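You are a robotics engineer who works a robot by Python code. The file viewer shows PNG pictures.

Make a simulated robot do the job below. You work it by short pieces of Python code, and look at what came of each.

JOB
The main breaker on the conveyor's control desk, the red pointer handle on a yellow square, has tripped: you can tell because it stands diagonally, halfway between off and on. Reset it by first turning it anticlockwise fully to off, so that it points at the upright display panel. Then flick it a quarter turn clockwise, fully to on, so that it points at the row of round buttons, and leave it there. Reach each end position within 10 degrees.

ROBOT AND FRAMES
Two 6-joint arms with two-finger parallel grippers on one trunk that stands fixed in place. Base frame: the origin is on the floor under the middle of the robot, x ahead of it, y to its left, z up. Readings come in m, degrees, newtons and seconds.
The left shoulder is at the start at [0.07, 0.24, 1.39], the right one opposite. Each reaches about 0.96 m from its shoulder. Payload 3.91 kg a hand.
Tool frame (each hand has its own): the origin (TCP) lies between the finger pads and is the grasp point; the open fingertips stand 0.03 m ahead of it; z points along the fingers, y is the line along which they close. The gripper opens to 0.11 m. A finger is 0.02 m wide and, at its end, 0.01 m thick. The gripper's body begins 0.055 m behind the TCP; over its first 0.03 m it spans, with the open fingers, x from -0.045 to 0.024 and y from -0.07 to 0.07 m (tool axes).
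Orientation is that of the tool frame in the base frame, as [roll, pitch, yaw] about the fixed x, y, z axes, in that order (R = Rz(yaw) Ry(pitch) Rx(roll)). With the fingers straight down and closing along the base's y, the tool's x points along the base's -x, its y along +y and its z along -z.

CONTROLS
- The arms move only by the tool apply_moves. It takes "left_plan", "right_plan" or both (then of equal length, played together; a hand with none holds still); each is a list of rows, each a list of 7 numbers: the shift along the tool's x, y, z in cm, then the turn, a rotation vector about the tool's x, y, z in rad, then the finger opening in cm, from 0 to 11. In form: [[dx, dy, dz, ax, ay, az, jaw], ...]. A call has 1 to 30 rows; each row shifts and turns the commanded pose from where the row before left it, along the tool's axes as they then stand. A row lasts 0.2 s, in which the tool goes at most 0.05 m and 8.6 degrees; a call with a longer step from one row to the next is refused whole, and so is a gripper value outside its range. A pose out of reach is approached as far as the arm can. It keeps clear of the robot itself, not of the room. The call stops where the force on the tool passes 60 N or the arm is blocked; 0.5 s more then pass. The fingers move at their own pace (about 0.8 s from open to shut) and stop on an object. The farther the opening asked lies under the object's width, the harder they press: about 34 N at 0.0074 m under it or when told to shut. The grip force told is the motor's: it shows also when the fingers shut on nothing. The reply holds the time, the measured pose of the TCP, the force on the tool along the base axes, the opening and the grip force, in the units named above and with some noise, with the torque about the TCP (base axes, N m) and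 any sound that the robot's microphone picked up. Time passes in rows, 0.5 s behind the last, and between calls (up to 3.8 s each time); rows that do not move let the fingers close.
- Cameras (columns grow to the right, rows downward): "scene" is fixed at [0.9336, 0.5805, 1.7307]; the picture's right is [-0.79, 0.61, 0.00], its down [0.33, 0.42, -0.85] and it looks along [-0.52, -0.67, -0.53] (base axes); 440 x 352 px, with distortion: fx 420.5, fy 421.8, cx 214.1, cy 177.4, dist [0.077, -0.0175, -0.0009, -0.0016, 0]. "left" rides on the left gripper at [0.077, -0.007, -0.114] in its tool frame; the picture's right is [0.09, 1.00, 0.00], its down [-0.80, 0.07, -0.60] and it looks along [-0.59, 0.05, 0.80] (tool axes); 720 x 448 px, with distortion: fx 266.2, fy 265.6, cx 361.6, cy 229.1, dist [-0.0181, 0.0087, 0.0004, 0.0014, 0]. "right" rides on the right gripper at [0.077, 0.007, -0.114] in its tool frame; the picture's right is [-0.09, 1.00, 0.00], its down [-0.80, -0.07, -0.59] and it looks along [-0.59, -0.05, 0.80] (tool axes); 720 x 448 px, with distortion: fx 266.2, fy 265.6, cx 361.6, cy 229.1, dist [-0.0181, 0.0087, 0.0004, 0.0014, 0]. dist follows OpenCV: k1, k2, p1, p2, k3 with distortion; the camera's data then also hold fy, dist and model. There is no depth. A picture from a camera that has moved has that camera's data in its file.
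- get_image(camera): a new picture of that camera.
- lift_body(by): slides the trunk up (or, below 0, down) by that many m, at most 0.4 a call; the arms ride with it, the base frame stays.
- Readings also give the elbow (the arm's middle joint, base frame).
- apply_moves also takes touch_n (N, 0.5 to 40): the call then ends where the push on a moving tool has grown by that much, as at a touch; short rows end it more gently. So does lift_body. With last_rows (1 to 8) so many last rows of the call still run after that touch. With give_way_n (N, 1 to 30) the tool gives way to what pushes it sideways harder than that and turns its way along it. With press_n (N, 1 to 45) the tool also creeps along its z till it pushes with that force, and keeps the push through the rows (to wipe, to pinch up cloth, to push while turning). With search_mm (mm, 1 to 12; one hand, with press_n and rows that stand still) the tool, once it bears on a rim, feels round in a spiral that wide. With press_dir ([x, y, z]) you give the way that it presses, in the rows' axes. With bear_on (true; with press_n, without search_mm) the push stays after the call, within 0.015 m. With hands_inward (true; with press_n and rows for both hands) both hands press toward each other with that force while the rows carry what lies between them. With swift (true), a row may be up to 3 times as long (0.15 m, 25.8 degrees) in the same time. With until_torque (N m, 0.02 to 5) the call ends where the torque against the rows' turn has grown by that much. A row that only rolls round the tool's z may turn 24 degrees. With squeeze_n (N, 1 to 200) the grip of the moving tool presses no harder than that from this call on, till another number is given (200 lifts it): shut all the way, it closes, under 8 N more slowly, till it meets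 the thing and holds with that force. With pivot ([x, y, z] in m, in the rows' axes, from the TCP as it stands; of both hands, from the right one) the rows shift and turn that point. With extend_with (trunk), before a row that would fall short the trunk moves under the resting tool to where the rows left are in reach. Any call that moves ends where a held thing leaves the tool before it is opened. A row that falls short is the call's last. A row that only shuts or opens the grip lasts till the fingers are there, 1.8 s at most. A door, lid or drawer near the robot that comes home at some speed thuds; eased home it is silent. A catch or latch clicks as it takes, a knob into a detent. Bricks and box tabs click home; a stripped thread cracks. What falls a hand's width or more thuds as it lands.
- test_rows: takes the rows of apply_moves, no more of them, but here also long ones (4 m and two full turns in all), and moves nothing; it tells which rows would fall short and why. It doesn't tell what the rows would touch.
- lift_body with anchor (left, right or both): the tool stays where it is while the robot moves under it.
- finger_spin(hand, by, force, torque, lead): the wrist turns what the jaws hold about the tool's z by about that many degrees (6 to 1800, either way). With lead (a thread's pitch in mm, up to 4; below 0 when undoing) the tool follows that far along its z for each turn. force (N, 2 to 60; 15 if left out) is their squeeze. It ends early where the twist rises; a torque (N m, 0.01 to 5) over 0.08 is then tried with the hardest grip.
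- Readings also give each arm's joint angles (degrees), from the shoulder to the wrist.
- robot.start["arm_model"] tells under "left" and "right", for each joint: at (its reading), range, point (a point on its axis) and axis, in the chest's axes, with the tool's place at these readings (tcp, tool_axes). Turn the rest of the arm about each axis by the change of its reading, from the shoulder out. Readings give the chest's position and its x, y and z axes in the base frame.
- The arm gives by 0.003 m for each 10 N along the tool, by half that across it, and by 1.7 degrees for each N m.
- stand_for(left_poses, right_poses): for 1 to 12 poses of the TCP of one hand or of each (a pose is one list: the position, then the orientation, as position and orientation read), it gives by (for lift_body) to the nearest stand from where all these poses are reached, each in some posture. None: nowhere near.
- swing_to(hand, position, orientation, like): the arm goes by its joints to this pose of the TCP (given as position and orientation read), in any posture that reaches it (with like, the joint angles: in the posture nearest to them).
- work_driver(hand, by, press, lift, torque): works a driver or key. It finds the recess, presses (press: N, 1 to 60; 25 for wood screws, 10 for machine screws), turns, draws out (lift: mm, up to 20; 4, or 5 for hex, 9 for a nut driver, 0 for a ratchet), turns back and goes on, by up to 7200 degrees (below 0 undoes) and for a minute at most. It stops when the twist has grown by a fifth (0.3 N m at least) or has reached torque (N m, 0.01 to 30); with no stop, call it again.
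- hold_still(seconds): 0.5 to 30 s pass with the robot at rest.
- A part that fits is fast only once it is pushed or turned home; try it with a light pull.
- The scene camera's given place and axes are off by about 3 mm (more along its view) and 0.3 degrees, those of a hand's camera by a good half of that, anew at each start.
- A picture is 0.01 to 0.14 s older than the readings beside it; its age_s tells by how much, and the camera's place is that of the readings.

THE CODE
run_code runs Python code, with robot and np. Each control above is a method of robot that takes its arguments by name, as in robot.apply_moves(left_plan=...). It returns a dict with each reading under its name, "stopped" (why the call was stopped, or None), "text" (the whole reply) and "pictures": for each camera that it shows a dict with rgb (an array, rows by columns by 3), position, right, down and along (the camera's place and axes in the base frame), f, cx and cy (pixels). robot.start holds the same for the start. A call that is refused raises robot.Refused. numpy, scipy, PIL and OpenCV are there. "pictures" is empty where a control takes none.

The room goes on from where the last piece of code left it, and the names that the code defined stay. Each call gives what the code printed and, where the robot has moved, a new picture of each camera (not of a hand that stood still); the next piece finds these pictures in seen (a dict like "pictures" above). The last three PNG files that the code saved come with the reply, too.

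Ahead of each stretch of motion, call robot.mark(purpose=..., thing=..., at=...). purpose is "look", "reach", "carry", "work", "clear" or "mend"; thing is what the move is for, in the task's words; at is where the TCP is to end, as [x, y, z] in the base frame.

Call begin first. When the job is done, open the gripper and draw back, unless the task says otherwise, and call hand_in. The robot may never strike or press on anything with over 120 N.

Request:
begin()

```text
The code runs in /workdir/runs/start0.
t: 0.0
left_position: [0.4516, 0.3779, 1.2714]
left_orientation: [180.0, 0.0, 180.0]
left_contact_force: [0.4, 0.5, 0.4]
left_wrist_torque: [0.02, -0.01, 0.0]
left_grip_width: 0.11
left_finger_force: 0.1
left_joint angles: [-18.6, 143.8, 0.0, 122.3, 130.3, -47.2, 25.5]
left_elbow: [0.1935, 0.4825, 1.6977]
right_position: [0.3844, -0.4322, 1.2531]
right_orientation: [180.0, 0.0, 179.9]
right_contact_force: [-0.6, -0.3, 0.1]
right_wrist_torque: [0.02, 0.0, -0.01]
right_grip_width: 0.1097
right_finger_force: 0.1
right_joint angles: [0.9, 104.5, 0.0, 129.3, -78.2, 81.5, -141.7]
right_elbow: [0.0884, -0.6369, 1.4907]
trunk travel left (down, up): [-0.885, 0.055]
chest position: [0.002, -0.0016, 1.3897]
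chest axes: [[1.0, 0.0, -0.002], [0.0, 1.0, 0.0005], [0.002, -0.0005, 1.0]]
at 0 s; pictures: scene, right, left
```

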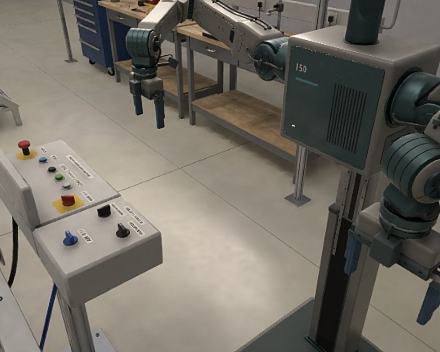

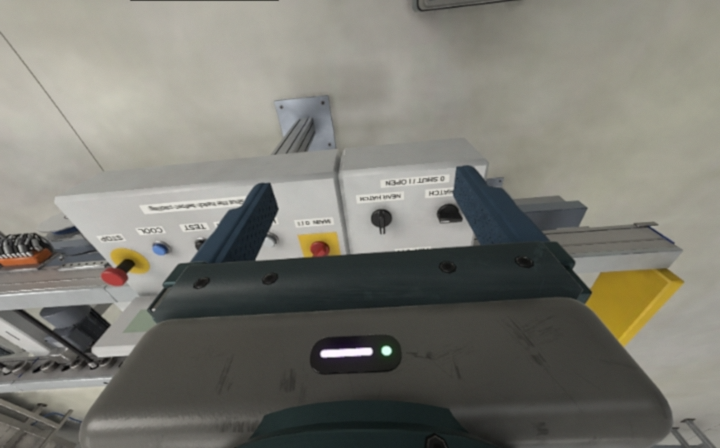

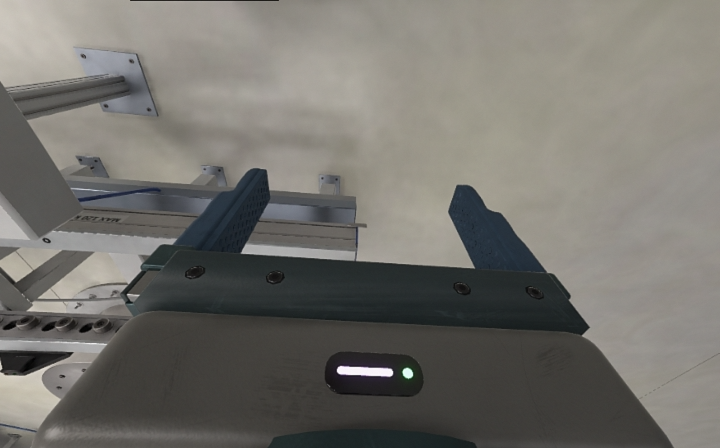

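```python
import cv2
from PIL import Image
from scipy.spatial.transform import Rotation as Rot
S=robot.start
print(S.keys())
for k,p in S['pictures'].items():
    print(k,{a:(b if a!='rgb' else b.shape) for a,b in p.items()})
print(S['arm_model'])
def crop(p,box,name,s=6):
    im=Image.fromarray(p['rgb']).crop(box); im=im.resize((im.width*s,im.height*s),Image.BICUBIC); im.save(name)
crop(S['pictures']['scene'],(0,120,180,300),'a.png',6)
crop(S['pictures']['right'],(260,170,420,270),'b.png',7)
```

```text
dict_keys(['stopped', 'text', 't', 'left_position', 'left_orientation', 'left_contact_force', 'left_wrist_torque', 'left_grip_width', 'left_finger_force', 'left_joint angles', 'left_elbow', 'right_position', 'right_orientation', 'right_contact_force', 'right_wrist_torque', 'right_grip_width', 'right_finger_force', 'right_joint angles', 'right_elbow', 'trunk travel left (down, up)', 'chest position', 'chest axes', 'pictures', 'arm_model'])
scene {'position': array([0.9336, 0.5805, 1.7307]), 'right': array([-0.7887,  0.6148,  0.    ]), 'down': array([ 0.3254,  0.4175, -0.8484]), 'along': array([-0.5216, -0.6692, -0.5293]), 'f': 420.5, 'cx': 214.1, 'cy': 177.4, 'fy': 421.8, 'dist': array([ 0.077 , -0.0175, -0.0009, -0.0016,  0.    ]), 'model': 'radial', 'age_s': 0.025, 'rgb': (352, 440, 3)}
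right {'position': array([ 0.307 , -0.4264,  1.3658]), 'right': array([8.830e-02, 9.961e-01, 2.000e-04]), 'down': array([ 0.8009, -0.0711,  0.5945]), 'along': array([ 0.5922, -0.0523, -0.8041]), 'f': 266.2, 'cx': 361.6, 'cy': 229.1, 'fy': 265.6, 'dist': array([-0.0181,  0.0087,  0.0004,  0.0014,  0.    ]), 'model': 'radial', 'age_s': 0.036, 'rgb': (448, 720, 3)}
left {'position': array([0.373 , 0.3716, 1.3863]), 'right': array([-0.0887,  0.996 ,  0.0013]), 'down': array([0.8009, 0.0706, 0.5945]), 'along': array([ 0.5921,  0.0538, -0.804 ]), 'f': 266.2, 'cx': 361.6, 'cy': 229.1, 'fy': 265.6, 'dist': array([-0.0181,  0.0087,  0.0004,  0.0014,  0.    ]), 'model': 'radial', 'age_s': 0.017, 'rgb': (448, 720, 3)}
{'left': {'at': [-18.62, 143.82, 0.0, 122.34, 130.33, -47.18, 25.49], 'range': [[-66.0, 170.0], [-23.0, 147.0], [0.0, 0.0], [2.0, 144.0], [-164.0, 164.0], [-115.0, 115.0], [-172.0, 172.0]], 'point': [[0.0672, 0.1665, 0.0007], [0.0672, 0.2407, 0.0007], [0.0987, 0.3133, 0.0948], [0.1912, 0.4829, 0.3081], [0.2822, 0.4564, 0.2396], [0.4448, 0.379, 0.0738], [0.445, 0.379, 0.0188]], 'axis': [[0.0, -1.0, 0.0005], [0.9483, -0.0002, -0.3173], [0.0, 0.0, 0.0], [-0.1873, 0.8069, -0.5602], [-0.6642, 0.3161, 0.6774], [-0.4304, -0.9026, -0.0009], [-0.0031, 0.0005, 1.0]], 'slides': [False, False, False, False, False, False, False], 'tcp': [0.4454, 0.379, -0.1162], 'tool_axes': [[-1.0, 0.0001, -0.0031], [0.0001, 1.0, -0.0005], [0.0031, -0.0005, -1.0]]}, 'right': {'at': [0.9, 104.46, 0.0, 129.26, -78.19, 81.53, -141.68], 'range': [[-66.0, 170.0], [-23.0, 147.0], [0.0, 0.0], [2.0, 144.0], [-164.0, 164.0], [-115.0, 115.0], [-172.0, 172.0]], 'point': [[0.0672, -0.1651, 0.0009], [0.0672, -0.2393, 0.0009], [0.0666, -0.3584, 0.0317], [0.0854, -0.6363, 0.1039], [0.1875, -0.5807, 0.0913], [0.3777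, -0.4307, 0.0559], [0.3779, -0.4307, 0.0009]], 'axis': [[0.0, -1.0, 0.0005], [-0.9998, 0.0, -0.0177], [0.0, 0.0, 0.0], [-0.0171, 0.2503, 0.968], [0.7769, 0.6127, -0.1446], [-0.6195, 0.785, -0.0025], [0.0037, -0.0003, -1.0]], 'slides': [False, False, False, False, False, False, False], 'tcp': [0.3784, -0.4307, -0.1341], 'tool_axes': [[-1.0, 0.0007, -0.0037], [0.0007, 1.0, -0.0003], [0.0037, -0.0003, -1.0]]}}
at 0 s; pictures: a.png, b.png
```

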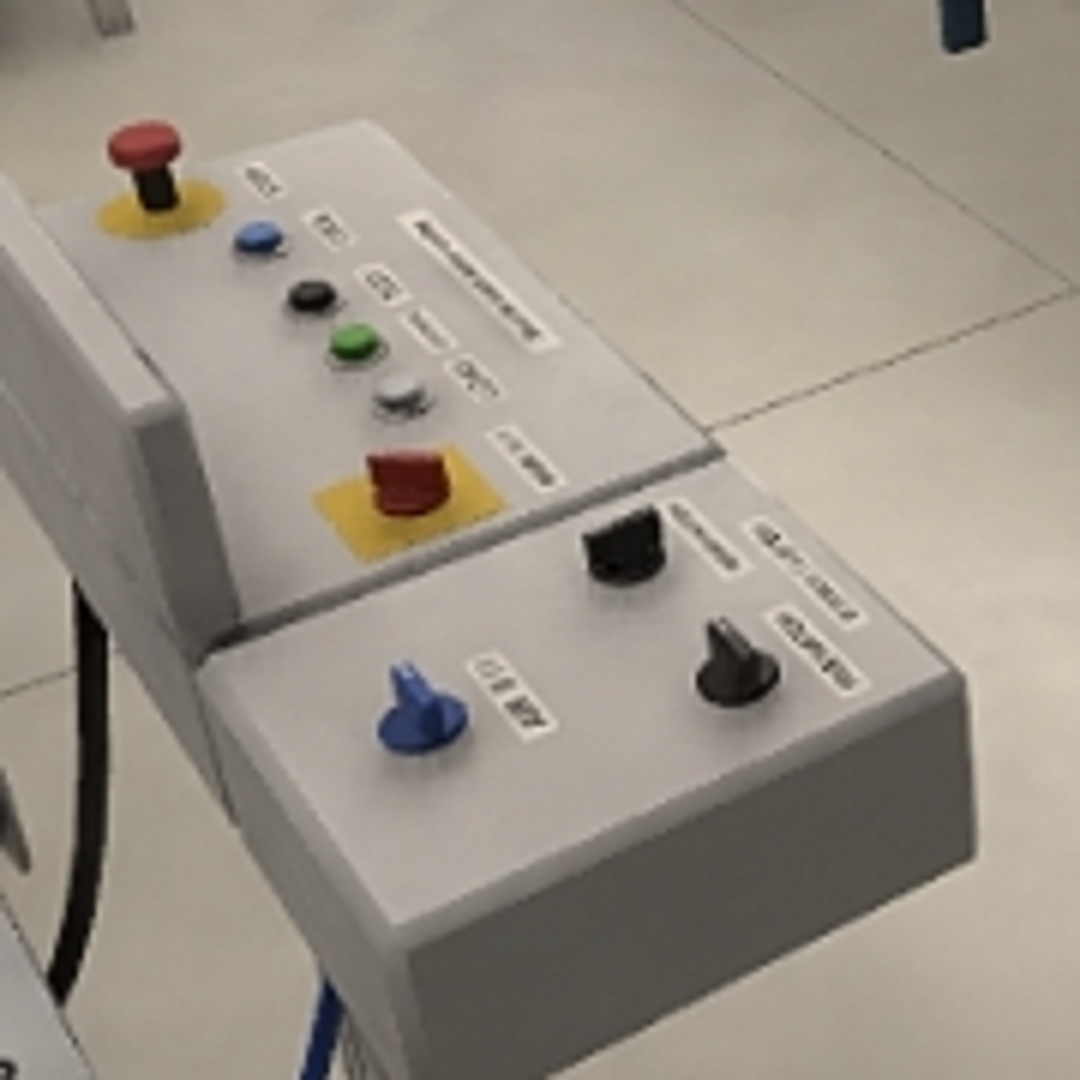

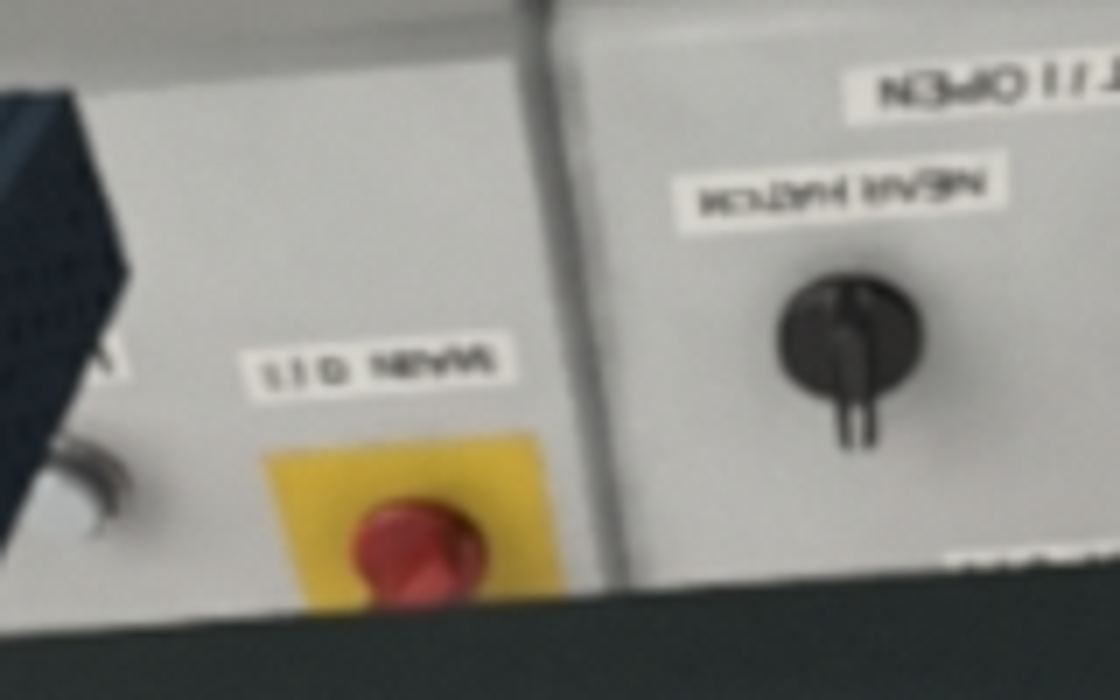

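```python
def ray(p,uv):
    K=np.array([[p['f'],0,p['cx']],[0,p['fy'],p['cy']],[0,0,1]])
    n=cv2.undistortPoints(np.array([[uv]],float),K,np.array(p['dist'],float))[0,0]
    d=n[0]*np.array(p['right'])+n[1]*np.array(p['down'])+np.array(p['along'])
    return np.array(p['position']),d/np.linalg.norm(d)
def tri(obs):
    A=np.zeros((3,3));b=np.zeros(3);rs=[ray(p,uv) for p,uv in obs]
    for o,d in rs:
        M=np.eye(3)-np.outer(d,d);A+=M;b+=M@o
    X=np.linalg.solve(A,b)
    return X,[np.linalg.norm(np.cross(X-o,d)) for o,d in rs]
def proj(p,X):
    X=np.atleast_2d(X).astype(float)
    K=np.array([[p['f'],0,p['cx']],[0,p['fy'],p['cy']],[0,0,1]])
    Rm=np.array([p['right'],p['down'],p['along']])
    Y=(X-p['position'])@Rm.T
    return cv2.projectPoints(Y,np.zeros(3),np.zeros(3),K,np.array(p['dist'],float))[0][:,0]
def onplane(p,uv,P0,n):
    o,d=ray(p,uv); return o+d*((P0-o)@n)/(d@n)
sc=S['pictures']['scene'];rc=S['pictures']['right']
A=lambda x,y:((x+.5)/6-.5,120+(y+.5)/6-.5)
B=lambda x,y:(260+(x+.5)/7-.5,170+(y+.5)/7-.5)
np.set_printoptions(precision=4,suppress=True)
pts={'ysq near right':(A(455,443),B(263,456)),'ysq near left':(A(509,509),B(535,432)),
'nearhatch base':(A(626,563),B(850,338)),'mainlabel':(A(527,459),B(378,366)),'nearhatch label':(A(705,540),B(840,193)),
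'estop top':(A(144,138),(114,277)),'blue':(A(258,233),(159,248)),'desk corner right':(A(365,120),(55,196)),'seam':(A(712,440),B(520,58))}
for k,(a,b) in pts.items():
    print(k,*tri([(sc,a),(rc,b)]))
crop(rc,(40,130,300,370),'b.png',4)
crop(sc,(45,185,95,220),'a.png',20)
```

```text
ysq near right [ 0.5954 -0.571   0.9755] [np.float64(0.0014071007121698672), np.float64(0.0014071007121698933)]
ysq near left [ 0.5964 -0.4991  0.9731] [np.float64(0.0005769448065064468), np.float64(0.0005769448065066515)]
nearhatch base [ 0.5717 -0.4153  0.9766] [np.float64(0.00033712367333471924), np.float64(0.0003371236733345594)]
mainlabel [ 0.5711 -0.5358  0.9736] [np.float64(0.0009736992639286973), np.float64(0.0009736992639284753)]
nearhatch label [ 0.531  -0.415   0.9726] [np.float64(0.0013986786162557038), np.float64(0.0013986786162555294)]
estop top [ 0.6308 -0.9229  1.0217] [np.float64(9.557183299271629e-05), np.float64(9.55718329927712e-05)]
blue [ 0.6005 -0.8421  0.982 ] [np.float64(0.00043104198344082867), np.float64(0.0004310419834407485)]
desk corner right [ 0.4856 -0.981   0.9641] [np.float64(0.0023317254467985745), np.float64(0.0023317254467987566)]
seam [ 0.4884 -0.4868  0.9766] [np.float64(0.00010887631340135071), np.float64(0.00010887631340138028)]
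at 0 s; pictures: b.png, a.png
```

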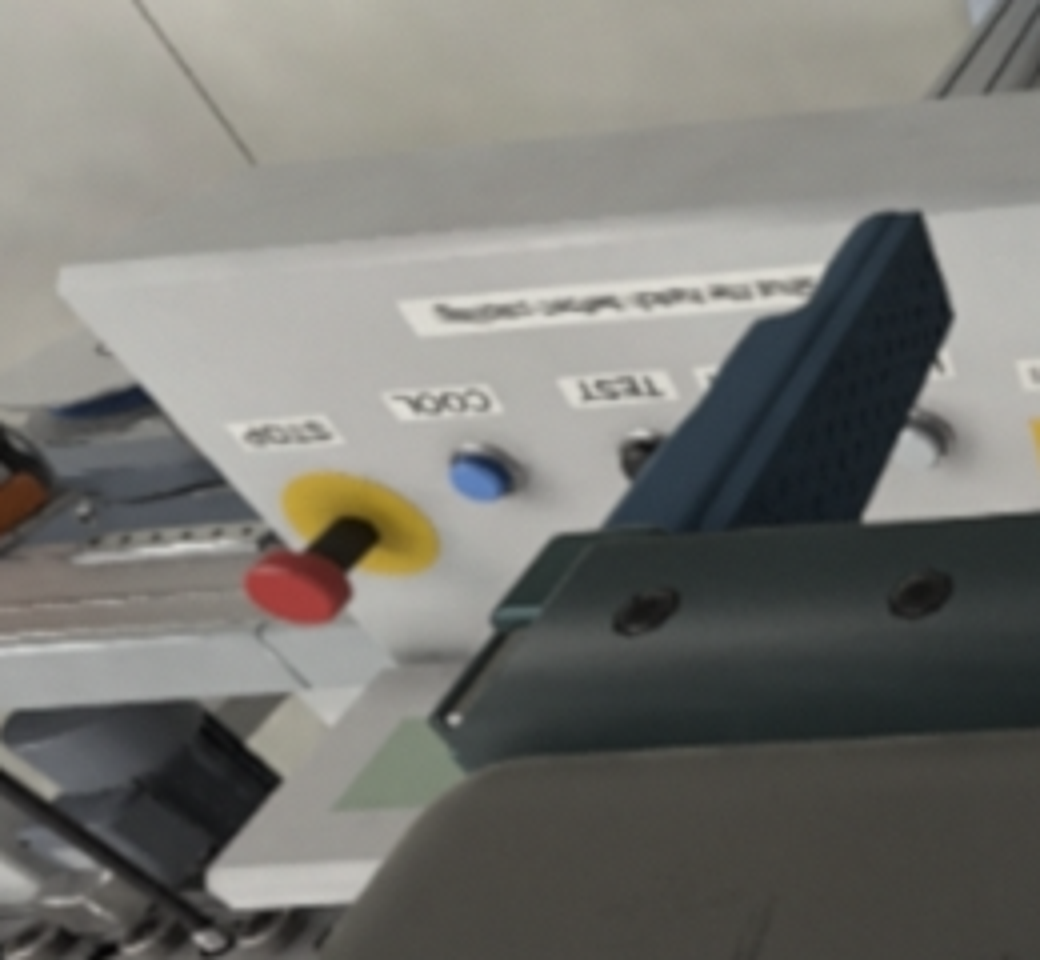

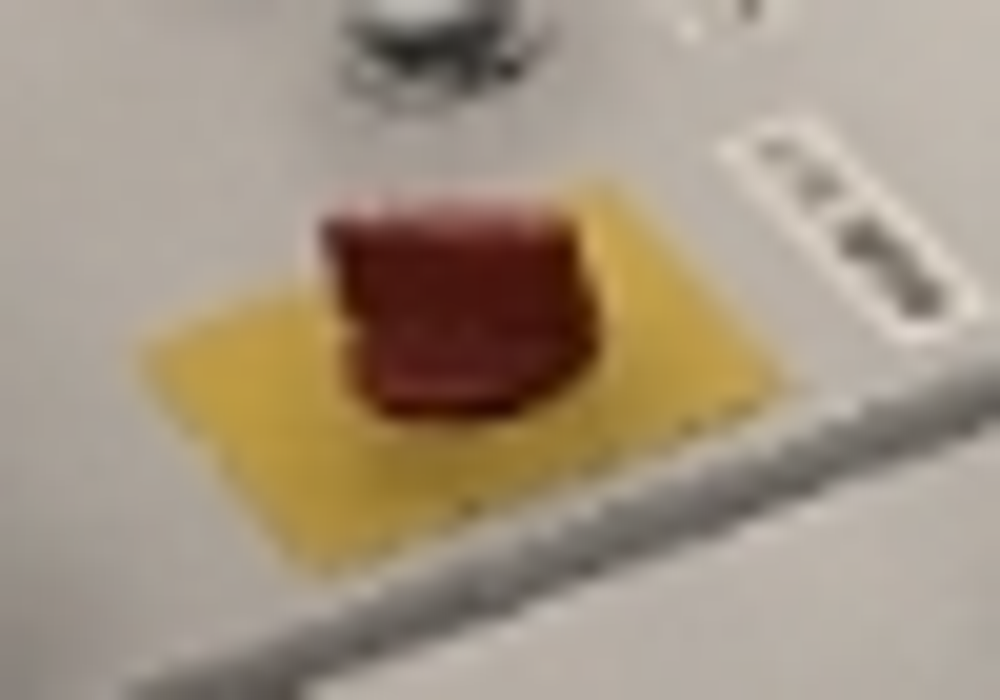

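```python
Z=np.array([0,0,1.]);P0=np.array([0,0,0.974])
C=lambda x,y:(45+(x+.5)/20-.5,185+(y+.5)/20-.5)
cs=[onplane(sc,C(*q),P0,Z) for q in [(610,175),(795,388),(315,582),(130,355)]]
print(np.array(cs),np.mean(cs,0))
for nm,q in dict(panelfootfront=(243,622),panelfootback=(195,655),box_backcorner=(200,670),box_far=(398,930),box_near=(962,672),white=(402,405),green=(357,352),black=(313,305),blue=(260,247),estop=(162,210)).items():
    print(nm,onplane(sc,A(*q),P0,Z))
for nm,q in dict(topfront=(180,402),topback=(130,415)).items():
    for y in (-0.49,-0.50,-0.51): print(nm,onplane(sc,A(*q),np.array([0,y,0]),np.array([0,1.,0])))
D=lambda x,y:(40+(x+.5)/4-.5,130+(y+.5)/4-.5)
f=onplane(rc,D(393,665),P0,Z);print(f)
print(onplane(rc,D(210,875),f,np.array([0,1.,0])),onplane(rc,D(220,905),f,np.array([0,1.,0])))
c=np.mean(cs,0)
n=np.array([1,1,0])/2**.5
for q in [(320,215),(575,212),(345,330),(600,330),(470,345)]: print(q,onplane(sc,C(*q),c,n))
```

```text
[[ 0.5949 -0.5727  0.974 ]
 [ 0.5959 -0.4998  0.974 ]
 [ 0.6709 -0.4964  0.974 ]
 [ 0.6713 -0.5702  0.974 ]] [ 0.6333 -0.5348  0.974 ]
panelfootfront [ 0.7322 -0.4869  0.974 ]
panelfootback [ 0.7578 -0.4757  0.974 ]
box_backcorner [ 0.7596 -0.4631  0.974 ]
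box_far [ 0.7518 -0.2448  0.974 ]
box_near [ 0.4846 -0.2434  0.974 ]
white [ 0.602  -0.6236  0.974 ]
green [ 0.6009 -0.6909  0.974 ]
black [ 0.6016 -0.7557  0.974 ]
blue [ 0.6019 -0.8406  0.974 ]
estop [ 0.6322 -0.9212  0.974 ]
topfront [ 0.7325 -0.49    1.0974]
topfront [ 0.7307 -0.5     1.0915]
topfront [ 0.7288 -0.51    1.0856]
topback [ 0.7536 -0.49    1.099 ]
topback [ 0.7519 -0.5     1.0931]
topback [ 0.7502 -0.51    1.0872]
[ 0.739  -0.9769  0.974 ]
[ 0.7374 -0.9769  1.0998] [ 0.7522 -0.9769  1.1065]
(320, 215) [ 0.6456 -0.5471  1.0015]
(575, 212) [ 0.617  -0.5185  1.0054]
(345, 330) [ 0.6458 -0.5473  0.9802]
(600, 330) [ 0.617  -0.5185  0.9836]
(470, 345) [ 0.6321 -0.5336  0.9791]
at 0 s; pictures: none, as the robot has not moved
```

```python
def RM(o): return Rot.from_euler('xyz',o,degrees=True)
def pose(r): return np.array(r['right_position'],float),RM(r['right_orientation'])
def rows_to(p0,R0,p1,R1,j0,j1,n,ease=True):
    rv=(R0.inv()*R1).as_rotvec();out=[];pp,Rp=p0,R0
    for i in range(1,n+1):
        t=i/n;s=t*t*(3-2*t) if ease else t
        p=p0+(p1-p0)*s;R=R0*Rot.from_rotvec(rv*s)
        out.append([*(Rp.inv().apply(p-pp)*100),*(Rp.inv()*R).as_rotvec(),j0+(j1-j0)*t]);pp,Rp=p,R
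    return [[float(x) for x in r] for r in out]
p0,R0=pose(S)
pre=np.array([0.633,-0.535,1.062]);Rg=RM([180,0,135])
rows=rows_to(p0,R0,pre,Rg,11,4.0,13)
print(robot.test_rows(right_plan=rows+[[0,0,4.5,0,0,0,4],[0,0,0,0,0,-0.85,1],[0,0,0,0,0,1.7,1],[0,0,-12,0,0,0,4]])['text'])
```

```text
right hand would fall short: row 14, 15, 16, 17 (row 14: joint 1, 2 at its end (1 is at the shoulder); short by 0.045 m and 0.0 degrees; another posture of the arm reaches the last pose; with extend_with the robot looks for a place from which the rows are in reach)
at 0 s; pictures: scene
```

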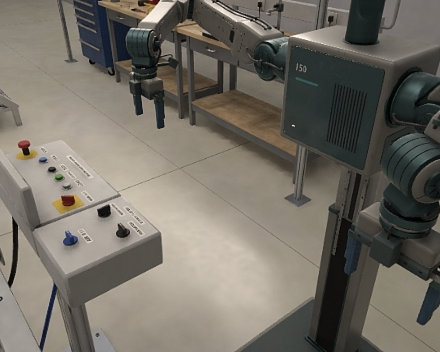

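```python
from scipy.optimize import least_squares
M=S['arm_model']['right'];CP=np.array(S['chest position']);CA=np.array(S['chest axes']).T
def fk(q,dz=0,full=False):
    R=np.eye(3);t=np.zeros(3);P=[]
    for i in range(7):
        a=np.array(M['axis'][i]);pt=np.array(M['point'][i]);P.append(CP+[0,0,dz]+CA@(R@pt+t))
        if np.linalg.norm(a)<.5: continue
        Ri=Rot.from_rotvec(a/np.linalg.norm(a)*np.radians(q[i]-M['at'][i])).as_matrix()
        t=t+R@(pt-Ri@pt);R=R@Ri
    p=CP+[0,0,dz]+CA@(R@np.array(M['tcp'])+t);Rt=Rot.from_matrix(CA@R@np.array(M['tool_axes']).T)
    return (p,Rt,P) if full else (p,Rt)
idx=[0,1,3,4,5,6]
def ik(p,R,q0,dz=0):
    def f(x):
        q=np.zeros(7);q[idx]=x;a,b=fk(q,dz);return np.r_[a-p,0.3*(b*R.inv()).as_rotvec()]
    s=least_squares(f,np.array(q0)[idx]);q=np.zeros(7);q[idx]=s.x;return q,np.linalg.norm(s.fun)
print(fk(M['at'])[0])
for dz in (0,-0.1,-0.2):
    q=np.array(M['at']);print(dz)
    for s in np.linspace(0,1,9):
        q,e=ik(p0+(pre-p0)*s,RM([180,0,180-45*s]),q,dz);print(round(s,2),q.round(1),round(e,4),fk(q,dz,True)[2][3])
    q,e=ik(pre-[0,0,.045],Rg,q,dz);print(q.round(1),e)
rng=np.random.default_rng(0);sol=set()
for i in range(60):
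    q,e=ik(pre-[0,0,.045],Rg,[rng.uniform(*r) for r in M['range']])
    if e<1e-4: sol.add(tuple(((q+180)%360-180).round(0)))
for s in sol: print(np.array(s),all(r[0]<=x<=r[1] for x,r in zip(s,M['range'])),fk(s,0,True)[2][3])
print(robot.stand_for(right_poses=[[.633,-.535,1.017,180,0,y] for y in (185,135,85)])['text'])
```

```text
[ 0.3801 -0.4322  1.2546]
0
0.0 [  -1.5  107.7    0.   128.6  -76.9   77.9 -142.5] 0.0 [ 0.0925 -0.6316  1.5144]
0.12 [ -12.5  116.8    0.   123.3  -74.1   64.9 -141.6] 0.0 [ 0.1289 -0.6068  1.5667]
0.25 [ -21.9  123.8    0.   117.6  -69.7   55.3 -140.8] 0.0 [ 0.1726 -0.5818  1.5944]
0.38 [ -30.2  129.4    0.   111.4  -63.8   48.1 -140.9] 0.0 [ 0.2173 -0.5577  1.6054]
0.5 [ -37.8  134.2    0.   104.6  -56.3   42.9 -142. ] 0.0 [ 0.2602 -0.5351  1.6037]
0.62 [ -45.1  138.2    0.    97.4  -47.5   39.7 -144.2] 0.0 [ 0.2997 -0.5142  1.5922]
0.75 [ -52.1  141.7    0.    89.5  -37.9   38.3 -146.7] 0.0 [ 0.3353 -0.495   1.5724]
0.88 [ -59.   144.7    0.    80.8  -28.3   38.8 -149.1] 0.0 [ 0.3666 -0.4776  1.5455]
1.0 [ -66.2  147.4    0.    71.   -19.3   41.  -150.5] 0.0 [ 0.3934 -0.4617  1.5114]
[ -72.3  148.6    0.    67.9  -14.8   38.3 -153.5] 7.712478990443446e-10
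-0.1
0.0 [   6.1  121.8    0.   124.   -59.7   78.1 -150.9] 0.0 [ 0.0663 -0.5894  1.5073]
0.12 [  -1.9  124.4    0.   120.   -60.1   71.9 -148.7] 0.0 [ 0.0967 -0.5791  1.5215]
0.25 [  -9.8  127.7    0.   115.3  -58.8   65.7 -147. ] 0.0 [ 0.1315 -0.5655  1.5339]
0.38 [ -17.5  131.1    0.   110.1  -56.    60.1 -145.7] 0.0 [ 0.1695 -0.55    1.5413]
0.5 [ -25.1  134.5    0.   104.4  -51.8   55.4 -145.1] 0.0 [ 0.2091 -0.5336  1.542 ]
0.62 [ -32.4  137.7    0.    98.   -46.3   51.8 -145. ] 0.0 [ 0.2486 -0.5171  1.5354]
0.75 [ -39.6  140.6    0.    91.1  -39.9   49.5 -145.3] 0.0 [ 0.2868 -0.501   1.5218]
0.88 [ -46.8  143.4    0.    83.4  -33.    48.7 -145.9] 0.0 [ 0.3227 -0.4856  1.5011]
1.0 [ -54.   145.9    0.    74.7  -25.8   49.2 -146.3] 0.0 [ 0.3557 -0.471   1.4734]
[ -59.3  146.4    0.    73.6  -23.5   45.2 -147.7] 4.658166461814575e-10
-0.2
0.0 [   9.8  135.6    0.   115.4  -44.2   81.5 -162.3] 0.0 [ 0.039  -0.5279  1.4824]
0.12 [   3.7  135.3    0.   112.6  -45.9   77.7 -158.3] 0.0 [ 0.0706 -0.5293  1.4825]
0.25 [  -2.8  135.8    0.   109.1  -46.5   73.7 -155. ] 0.0 [ 0.1036 -0.5267  1.483 ]
0.38 [  -9.5  136.9    0.   104.9  -45.9   69.8 -152.3] 0.0 [ 0.1382 -0.521   1.4825]
0.5 [ -16.3  138.4    0.   100.2  -44.1   66.3 -150.1] 0.0 [ 0.1743 -0.5128  1.4794]
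0.62 [ -23.1  140.2    0.    94.8  -41.2   63.2 -148.4] 0.0 [ 0.2114 -0.5031  1.4725]
0.75 [ -30.   142.2    0.    88.8  -37.4   60.9 -147.1] 0.0 [ 0.2486 -0.4923  1.4608]
0.88 [ -37.   144.1    0.    82.   -32.8   59.6 -146.1] 0.0 [ 0.2853 -0.4811  1.4436]
1.0 [ -44.2  146.1    0.    74.2  -27.7   59.4 -145.1] 0.0 [ 0.3208 -0.4697  1.4203]
[ -48.3  145.7    0.    75.   -27.3   54.6 -145.3] 2.378322029654749e-10
[ -72.  149.    0.   68.  -15.   38. -153.] False [ 0.4097 -0.452   1.48  ]
[-137.  150.    0.  -56. -158. -102.   29.] False [ 0.2968 -0.4459  1.117 ]
[  36.   31.    0.   68. -154.  107. -147.] True [ 0.292  -0.4522  1.1178]
[-72. 149.   0.  68. 165. -38.  27.] False [ 0.4097 -0.452   1.48  ]
[-137.  150.    0.  -56.   22.  102. -151.] False [ 0.2968 -0.4459  1.117 ]
[ 101.   30.    0.  -56.  172.   44. -158.] False [ 0.414  -0.446   1.4778]
[  36.   31.    0.   68.   26. -107.   33.] True [ 0.292  -0.4522  1.1178]
[101.  30.   0. -56.  -8. -44.  22.] False [ 0.414  -0.446   1.4778]
by: -0.2
at 0 s; pictures: scene
```

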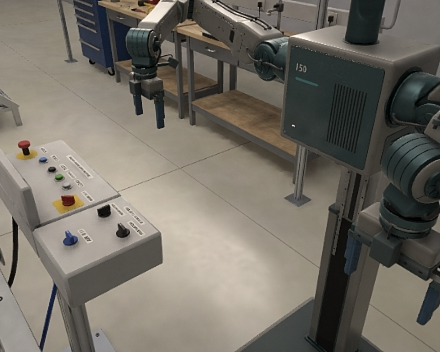

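```python
for dz in (-.12,-.15,-.18,-.2,-.22,-.25,-.3):
    q=np.array([-48,145,0,75,-27,54,-145.])
    print(dz,[ik(np.array([.633,-.535,z]),Rg,q,dz)[0][:2].round(1) for z in (1.015,1.06,1.12)])
lc=S['pictures']['left']
print(proj(lc,[[.45,.378,z] for z in (1.0,.8,.5,0)]))
print(proj(rc,[[.384,-.432,z] for z in (1.0,.8,.5,0)]))
```

```text
-0.12 [array([-57.1, 146.1]), array([-52.1, 145.8]), array([-46.1, 145.9])]
-0.15 [array([-53.7, 145.8]), array([-49. , 145.7]), array([-43.5, 146.2])]
-0.18 [array([-50.5, 145.7]), array([-46.1, 145.9]), array([-41.2, 146.6])]
-0.2 [array([-48.5, 145.7]), array([-44.4, 146. ]), array([-39.8, 147. ])]
-0.22 [array([-46.6, 145.8]), array([-42.7, 146.3]), array([-38.6, 147.4])]
-0.25 [array([-44. , 146.1]), array([-40.5, 146.8]), array([-36.9, 148.2])]
-0.3 [array([-40.2, 146.9]), array([-37.4, 147.9]), array([-34.9, 149.7])]
[[360.9701 104.8081]
 [361.0909  82.8351]
 [361.1791  67.3805]
 [361.2463  55.9162]]
[[362.573  108.1944]
 [362.2976  84.4099]
 [362.1123  68.1048]
 [361.9791  56.2279]]
at 0 s; pictures: none, as the robot has not moved
```

```python
robot.mark(purpose="reach",thing="main breaker handle",at=[0.384,-0.432,1.093])
r=robot.lift_body(by=-0.16);print(r['text'])
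p0,R0=pose(r)
rows=rows_to(p0,R0,pre,Rg,11,4.0,11)
t=robot.test_rows(right_plan=rows+[[0,0,4.7,0,0,0,4],[0,0,0,0,0,-0.85,1],[0,0,0,0,0,1.7,1],[0,0,-10,0,0,0,4]]);print(t['text'])
```

```text
t: 2.4
left_position: [0.4509, 0.3774, 1.1112]
left_orientation: [180.0, 0.0, 180.0]
left_contact_force: [0.9, 0.3, 0.2]
left_wrist_torque: [-0.03, 0.01, 0.02]
left_grip_width: 0.11
left_finger_force: 0.0
left_joint angles: [-18.5, 143.9, 0.0, 122.3, 130.5, -47.3, 25.4]
left_elbow: [0.1956, 0.4837, 1.5383]
right_position: [0.3835, -0.4307, 1.0937]
right_orientation: [180.0, -0.1, 179.9]
right_contact_force: [-0.6, -0.8, -0.4]
right_wrist_torque: [-0.01, 0.0, 0.0]
right_grip_width: 0.1097
right_finger_force: 0.0
right_joint angles: [1.1, 104.5, 0.0, 129.2, -77.9, 81.7, -141.8]
right_elbow: [0.0887, -0.6387, 1.334]
trunk travel left (down, up): [-0.725, 0.215]
chest position: [0.0029, -0.0013, 1.228]
chest axes: [[1.0, 0.0, -0.0021], [0.0, 1.0, 0.0005], [0.0021, -0.0005, 1.0]]
right hand would fall short: row 13, 14 (row 13: joint 2, 6 at its end (1 is at the shoulder); short by 0.001 m and 21.0 degrees; another posture of the arm reaches the last pose; with extend_with the robot looks for a place from which the rows are in reach)
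at 2 s; pictures: scene, right, left
```

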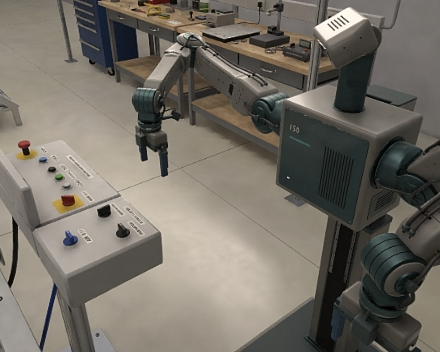

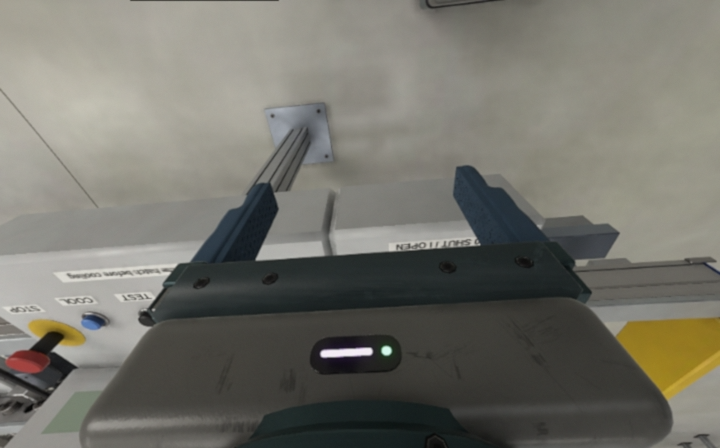

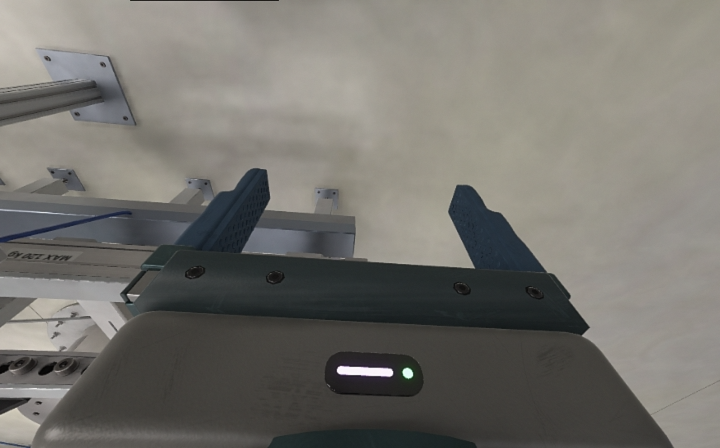

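```python
ims=[robot.get_image(camera='scene')['pictures']['scene'] for _ in range(6)]
s2=dict(ims[0]);s2['rgb']=np.mean([i['rgb'] for i in ims],0).astype(np.uint8)
from PIL import ImageDraw
def cropm(p,box,name,s,pts=(),col='lime'):
    im=Image.fromarray(p['rgb']).crop(box); im=im.resize((im.width*s,im.height*s),Image.BICUBIC);d=ImageDraw.Draw(im)
    if len(pts):
        for u,v in proj(p,pts):
            x=(u-box[0]+.5)*s;y=(v-box[1]+.5)*s;d.ellipse((x-3,y-3,x+3,y+3),fill=col)
    im.save(name)
s3=dict(s2);s3['rgb']=(255*(s2['rgb']/255.)**.6).astype(np.uint8)
T=[[0,0,0],[.077,.007,-.114],[.1,0,-.114],[.1,0,-.085],[0,.055,.03],[0,-.055,.03]]
cropm(s3,(120,95,195,185),'a.png',12,p0+R0.apply(T))
pl,Rl=np.array(r['left_position']),RM(r['left_orientation'])
cropm(s3,(320,250,440,352),'b.png',9,pl+Rl.apply(T))
for y in (-45,5,-95): print(ik(np.array([.633,-.535,1.015]),RM([180,0,y]),[-48,145,0,75,-27,54,30.],-.16)[0].round(1))
```

```text
[-52.6 145.8   0.   74.9 -26.3  50.5  34.1]
[-52.6 145.8   0.   74.9 -26.3  50.5 -15.9]
[-52.6 145.8   0.   74.9 -26.2  50.5  84. ]
at 2 s; pictures: a.png, b.png
```

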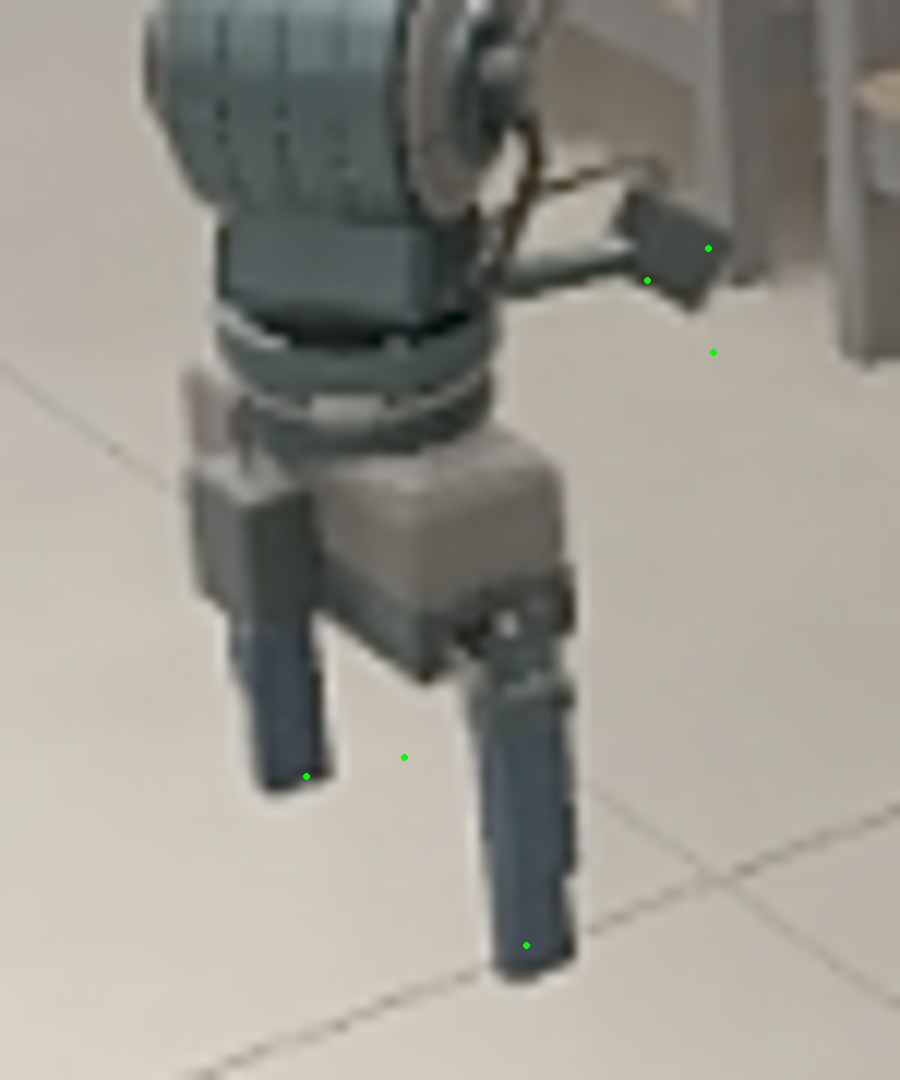

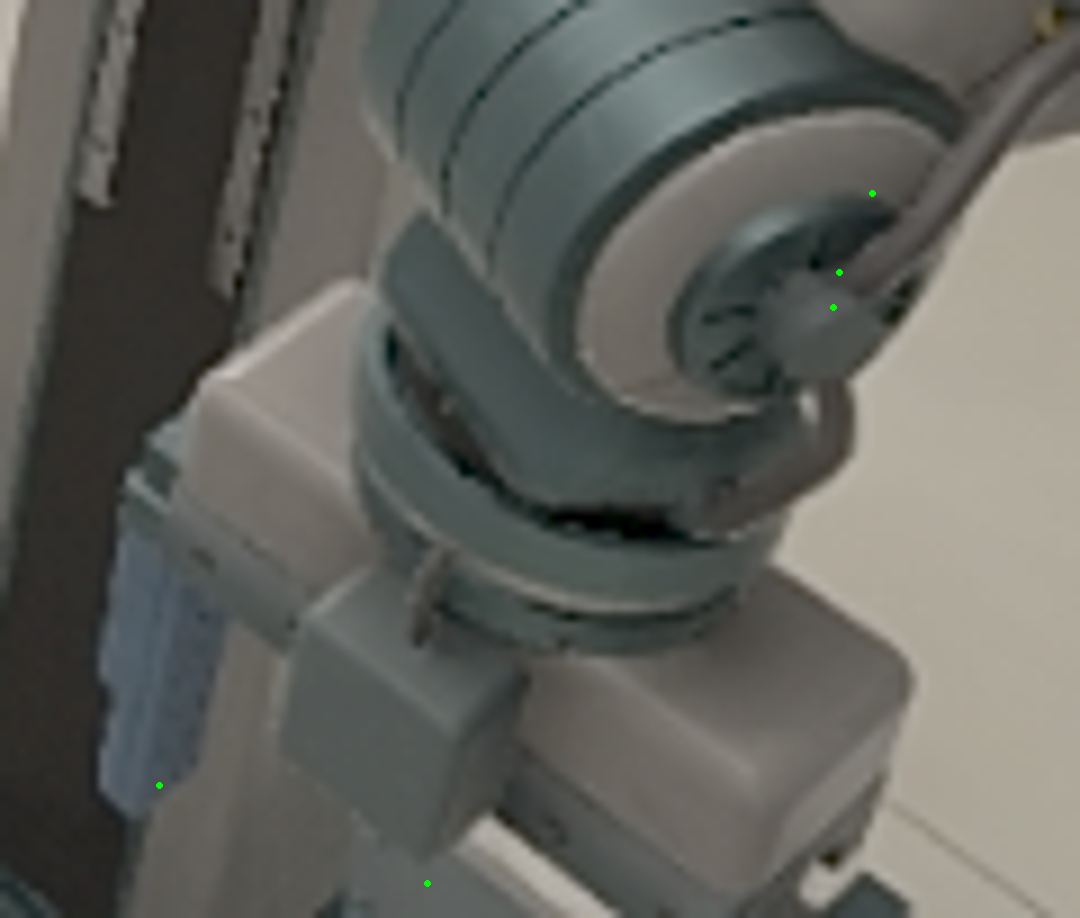

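```python
def rows_path(p0,R0,poses,jaws):
    out=[];pp,Rp=p0,R0
    for (p,R),j in zip(poses,jaws):
        out.append([float(x) for x in (*(Rp.inv().apply(p-pp)*100),*(Rp.inv()*R).as_rotvec(),j)]);pp,Rp=p,R
    return out
n=29
w=np.ones(n);w[[0,-1]]=.35;w[[1,-2]]=.75;sr=np.cumsum(w)/w.sum()
tt=np.arange(1,n+1)/n;st=tt*tt*(3-2*tt)
y0=r['right_orientation'][2]
rows=rows_path(p0,R0,[(p0+(pre-p0)*a,RM([180,0,y0+(-45-y0)*b])) for a,b in zip(st,sr)],11+(4.5-11)*np.minimum(1,tt*1.5))
t=robot.test_rows(right_plan=rows)['text'];print(t)
coarse=rows_path(p0,R0,[(p0+(pre-p0)*a,RM([180,0,y0+(-45-y0)*b])) for a,b in list(zip(st,sr))[::2]],[4.5]*15)
t2=robot.test_rows(right_plan=coarse+[[0,0,4.7,0,0,0,4],[0,0,0,0,0,-0.87,1],[0,0,0,0,0,1.74,1],[0,0,-10,0,0,0,4]])['text'];print(t2)
if 'would fall short' not in t and 'would fall short' not in t2:
    robot.mark(purpose="reach",thing="main breaker handle",at=pre.tolist())
    r=robot.apply_moves(right_plan=rows);print(r['text'])
```

```text
every row is in reach
every row is in reach
t: 9.4
left_position: [0.4504, 0.3786, 1.1096]
left_orientation: [180.0, 0.0, 180.0]
left_contact_force: [0.5, -0.2, 0.5]
left_wrist_torque: [0.02, -0.03, 0.03]
left_grip_width: 0.11
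left_finger_force: 0.2
left_joint angles: [-18.5, 143.8, 0.0, 122.4, 130.2, -47.3, 25.6]
left_elbow: [0.1966, 0.4819, 1.5362]
right_position: [0.6314, -0.5358, 1.0615]
right_orientation: [180.0, -0.1, -44.8]
right_contact_force: [-0.6, -0.1, -0.6]
right_wrist_torque: [0.0, 0.0, 0.03]
right_grip_width: 0.046
right_finger_force: 0.0
right_joint angles: [-46.5, 145.0, 0.0, 76.3, -28.9, 54.9, 35.2]
right_elbow: [0.327, -0.4755, 1.4457]
right joints allow a turn about the tool's z of: [130.0, -200.0]
trunk travel left (down, up): [-0.725, 0.215]
chest position: [0.0037, -0.0005, 1.2294]
chest axes: [[1.0, 0.0, -0.0028], [0.0, 1.0, 0.0003], [0.0028, -0.0003, 1.0]]
at 9 s; pictures: scene, right
```

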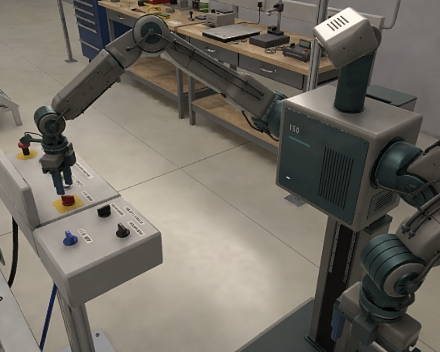

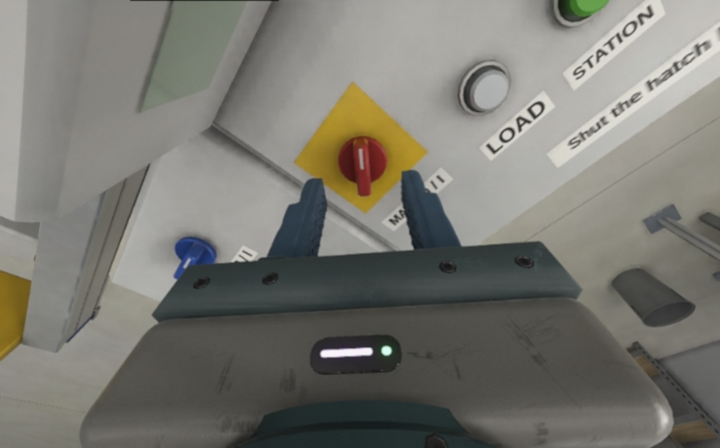

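```python
h1=robot.get_image(camera='right')['pictures']['right']
print({k:v for k,v in h1.items() if k!='rgb'})
crop(h1,(285,72,435,222),'a.png',7)
ims=[robot.get_image(camera='scene')['pictures']['scene'] for _ in range(5)]
s4=dict(ims[0]);s4['rgb']=np.mean([i['rgb'] for i in ims],0).astype(np.uint8)
p1,R1=pose(r)
cropm(s4,(0,120,110,230),'b.png',9,p1+R1.apply([[0,.023,.03],[0,-.023,.03],[.077,.007,-.114]]))
```

```text
{'position': array([ 0.68  , -0.5959,  1.1764]), 'right': array([-0.7627, -0.6467,  0.0004]), 'down': array([-0.5209,  0.6147,  0.5923]), 'along': array([-0.3833,  0.4515, -0.8058]), 'f': 266.2, 'cx': 361.6, 'cy': 229.1, 'fy': 265.6, 'dist': array([-0.0181,  0.0087,  0.0004,  0.0014,  0.    ]), 'model': 'radial', 'age_s': 0.053}
at 9 s; pictures: a.png, b.png
```

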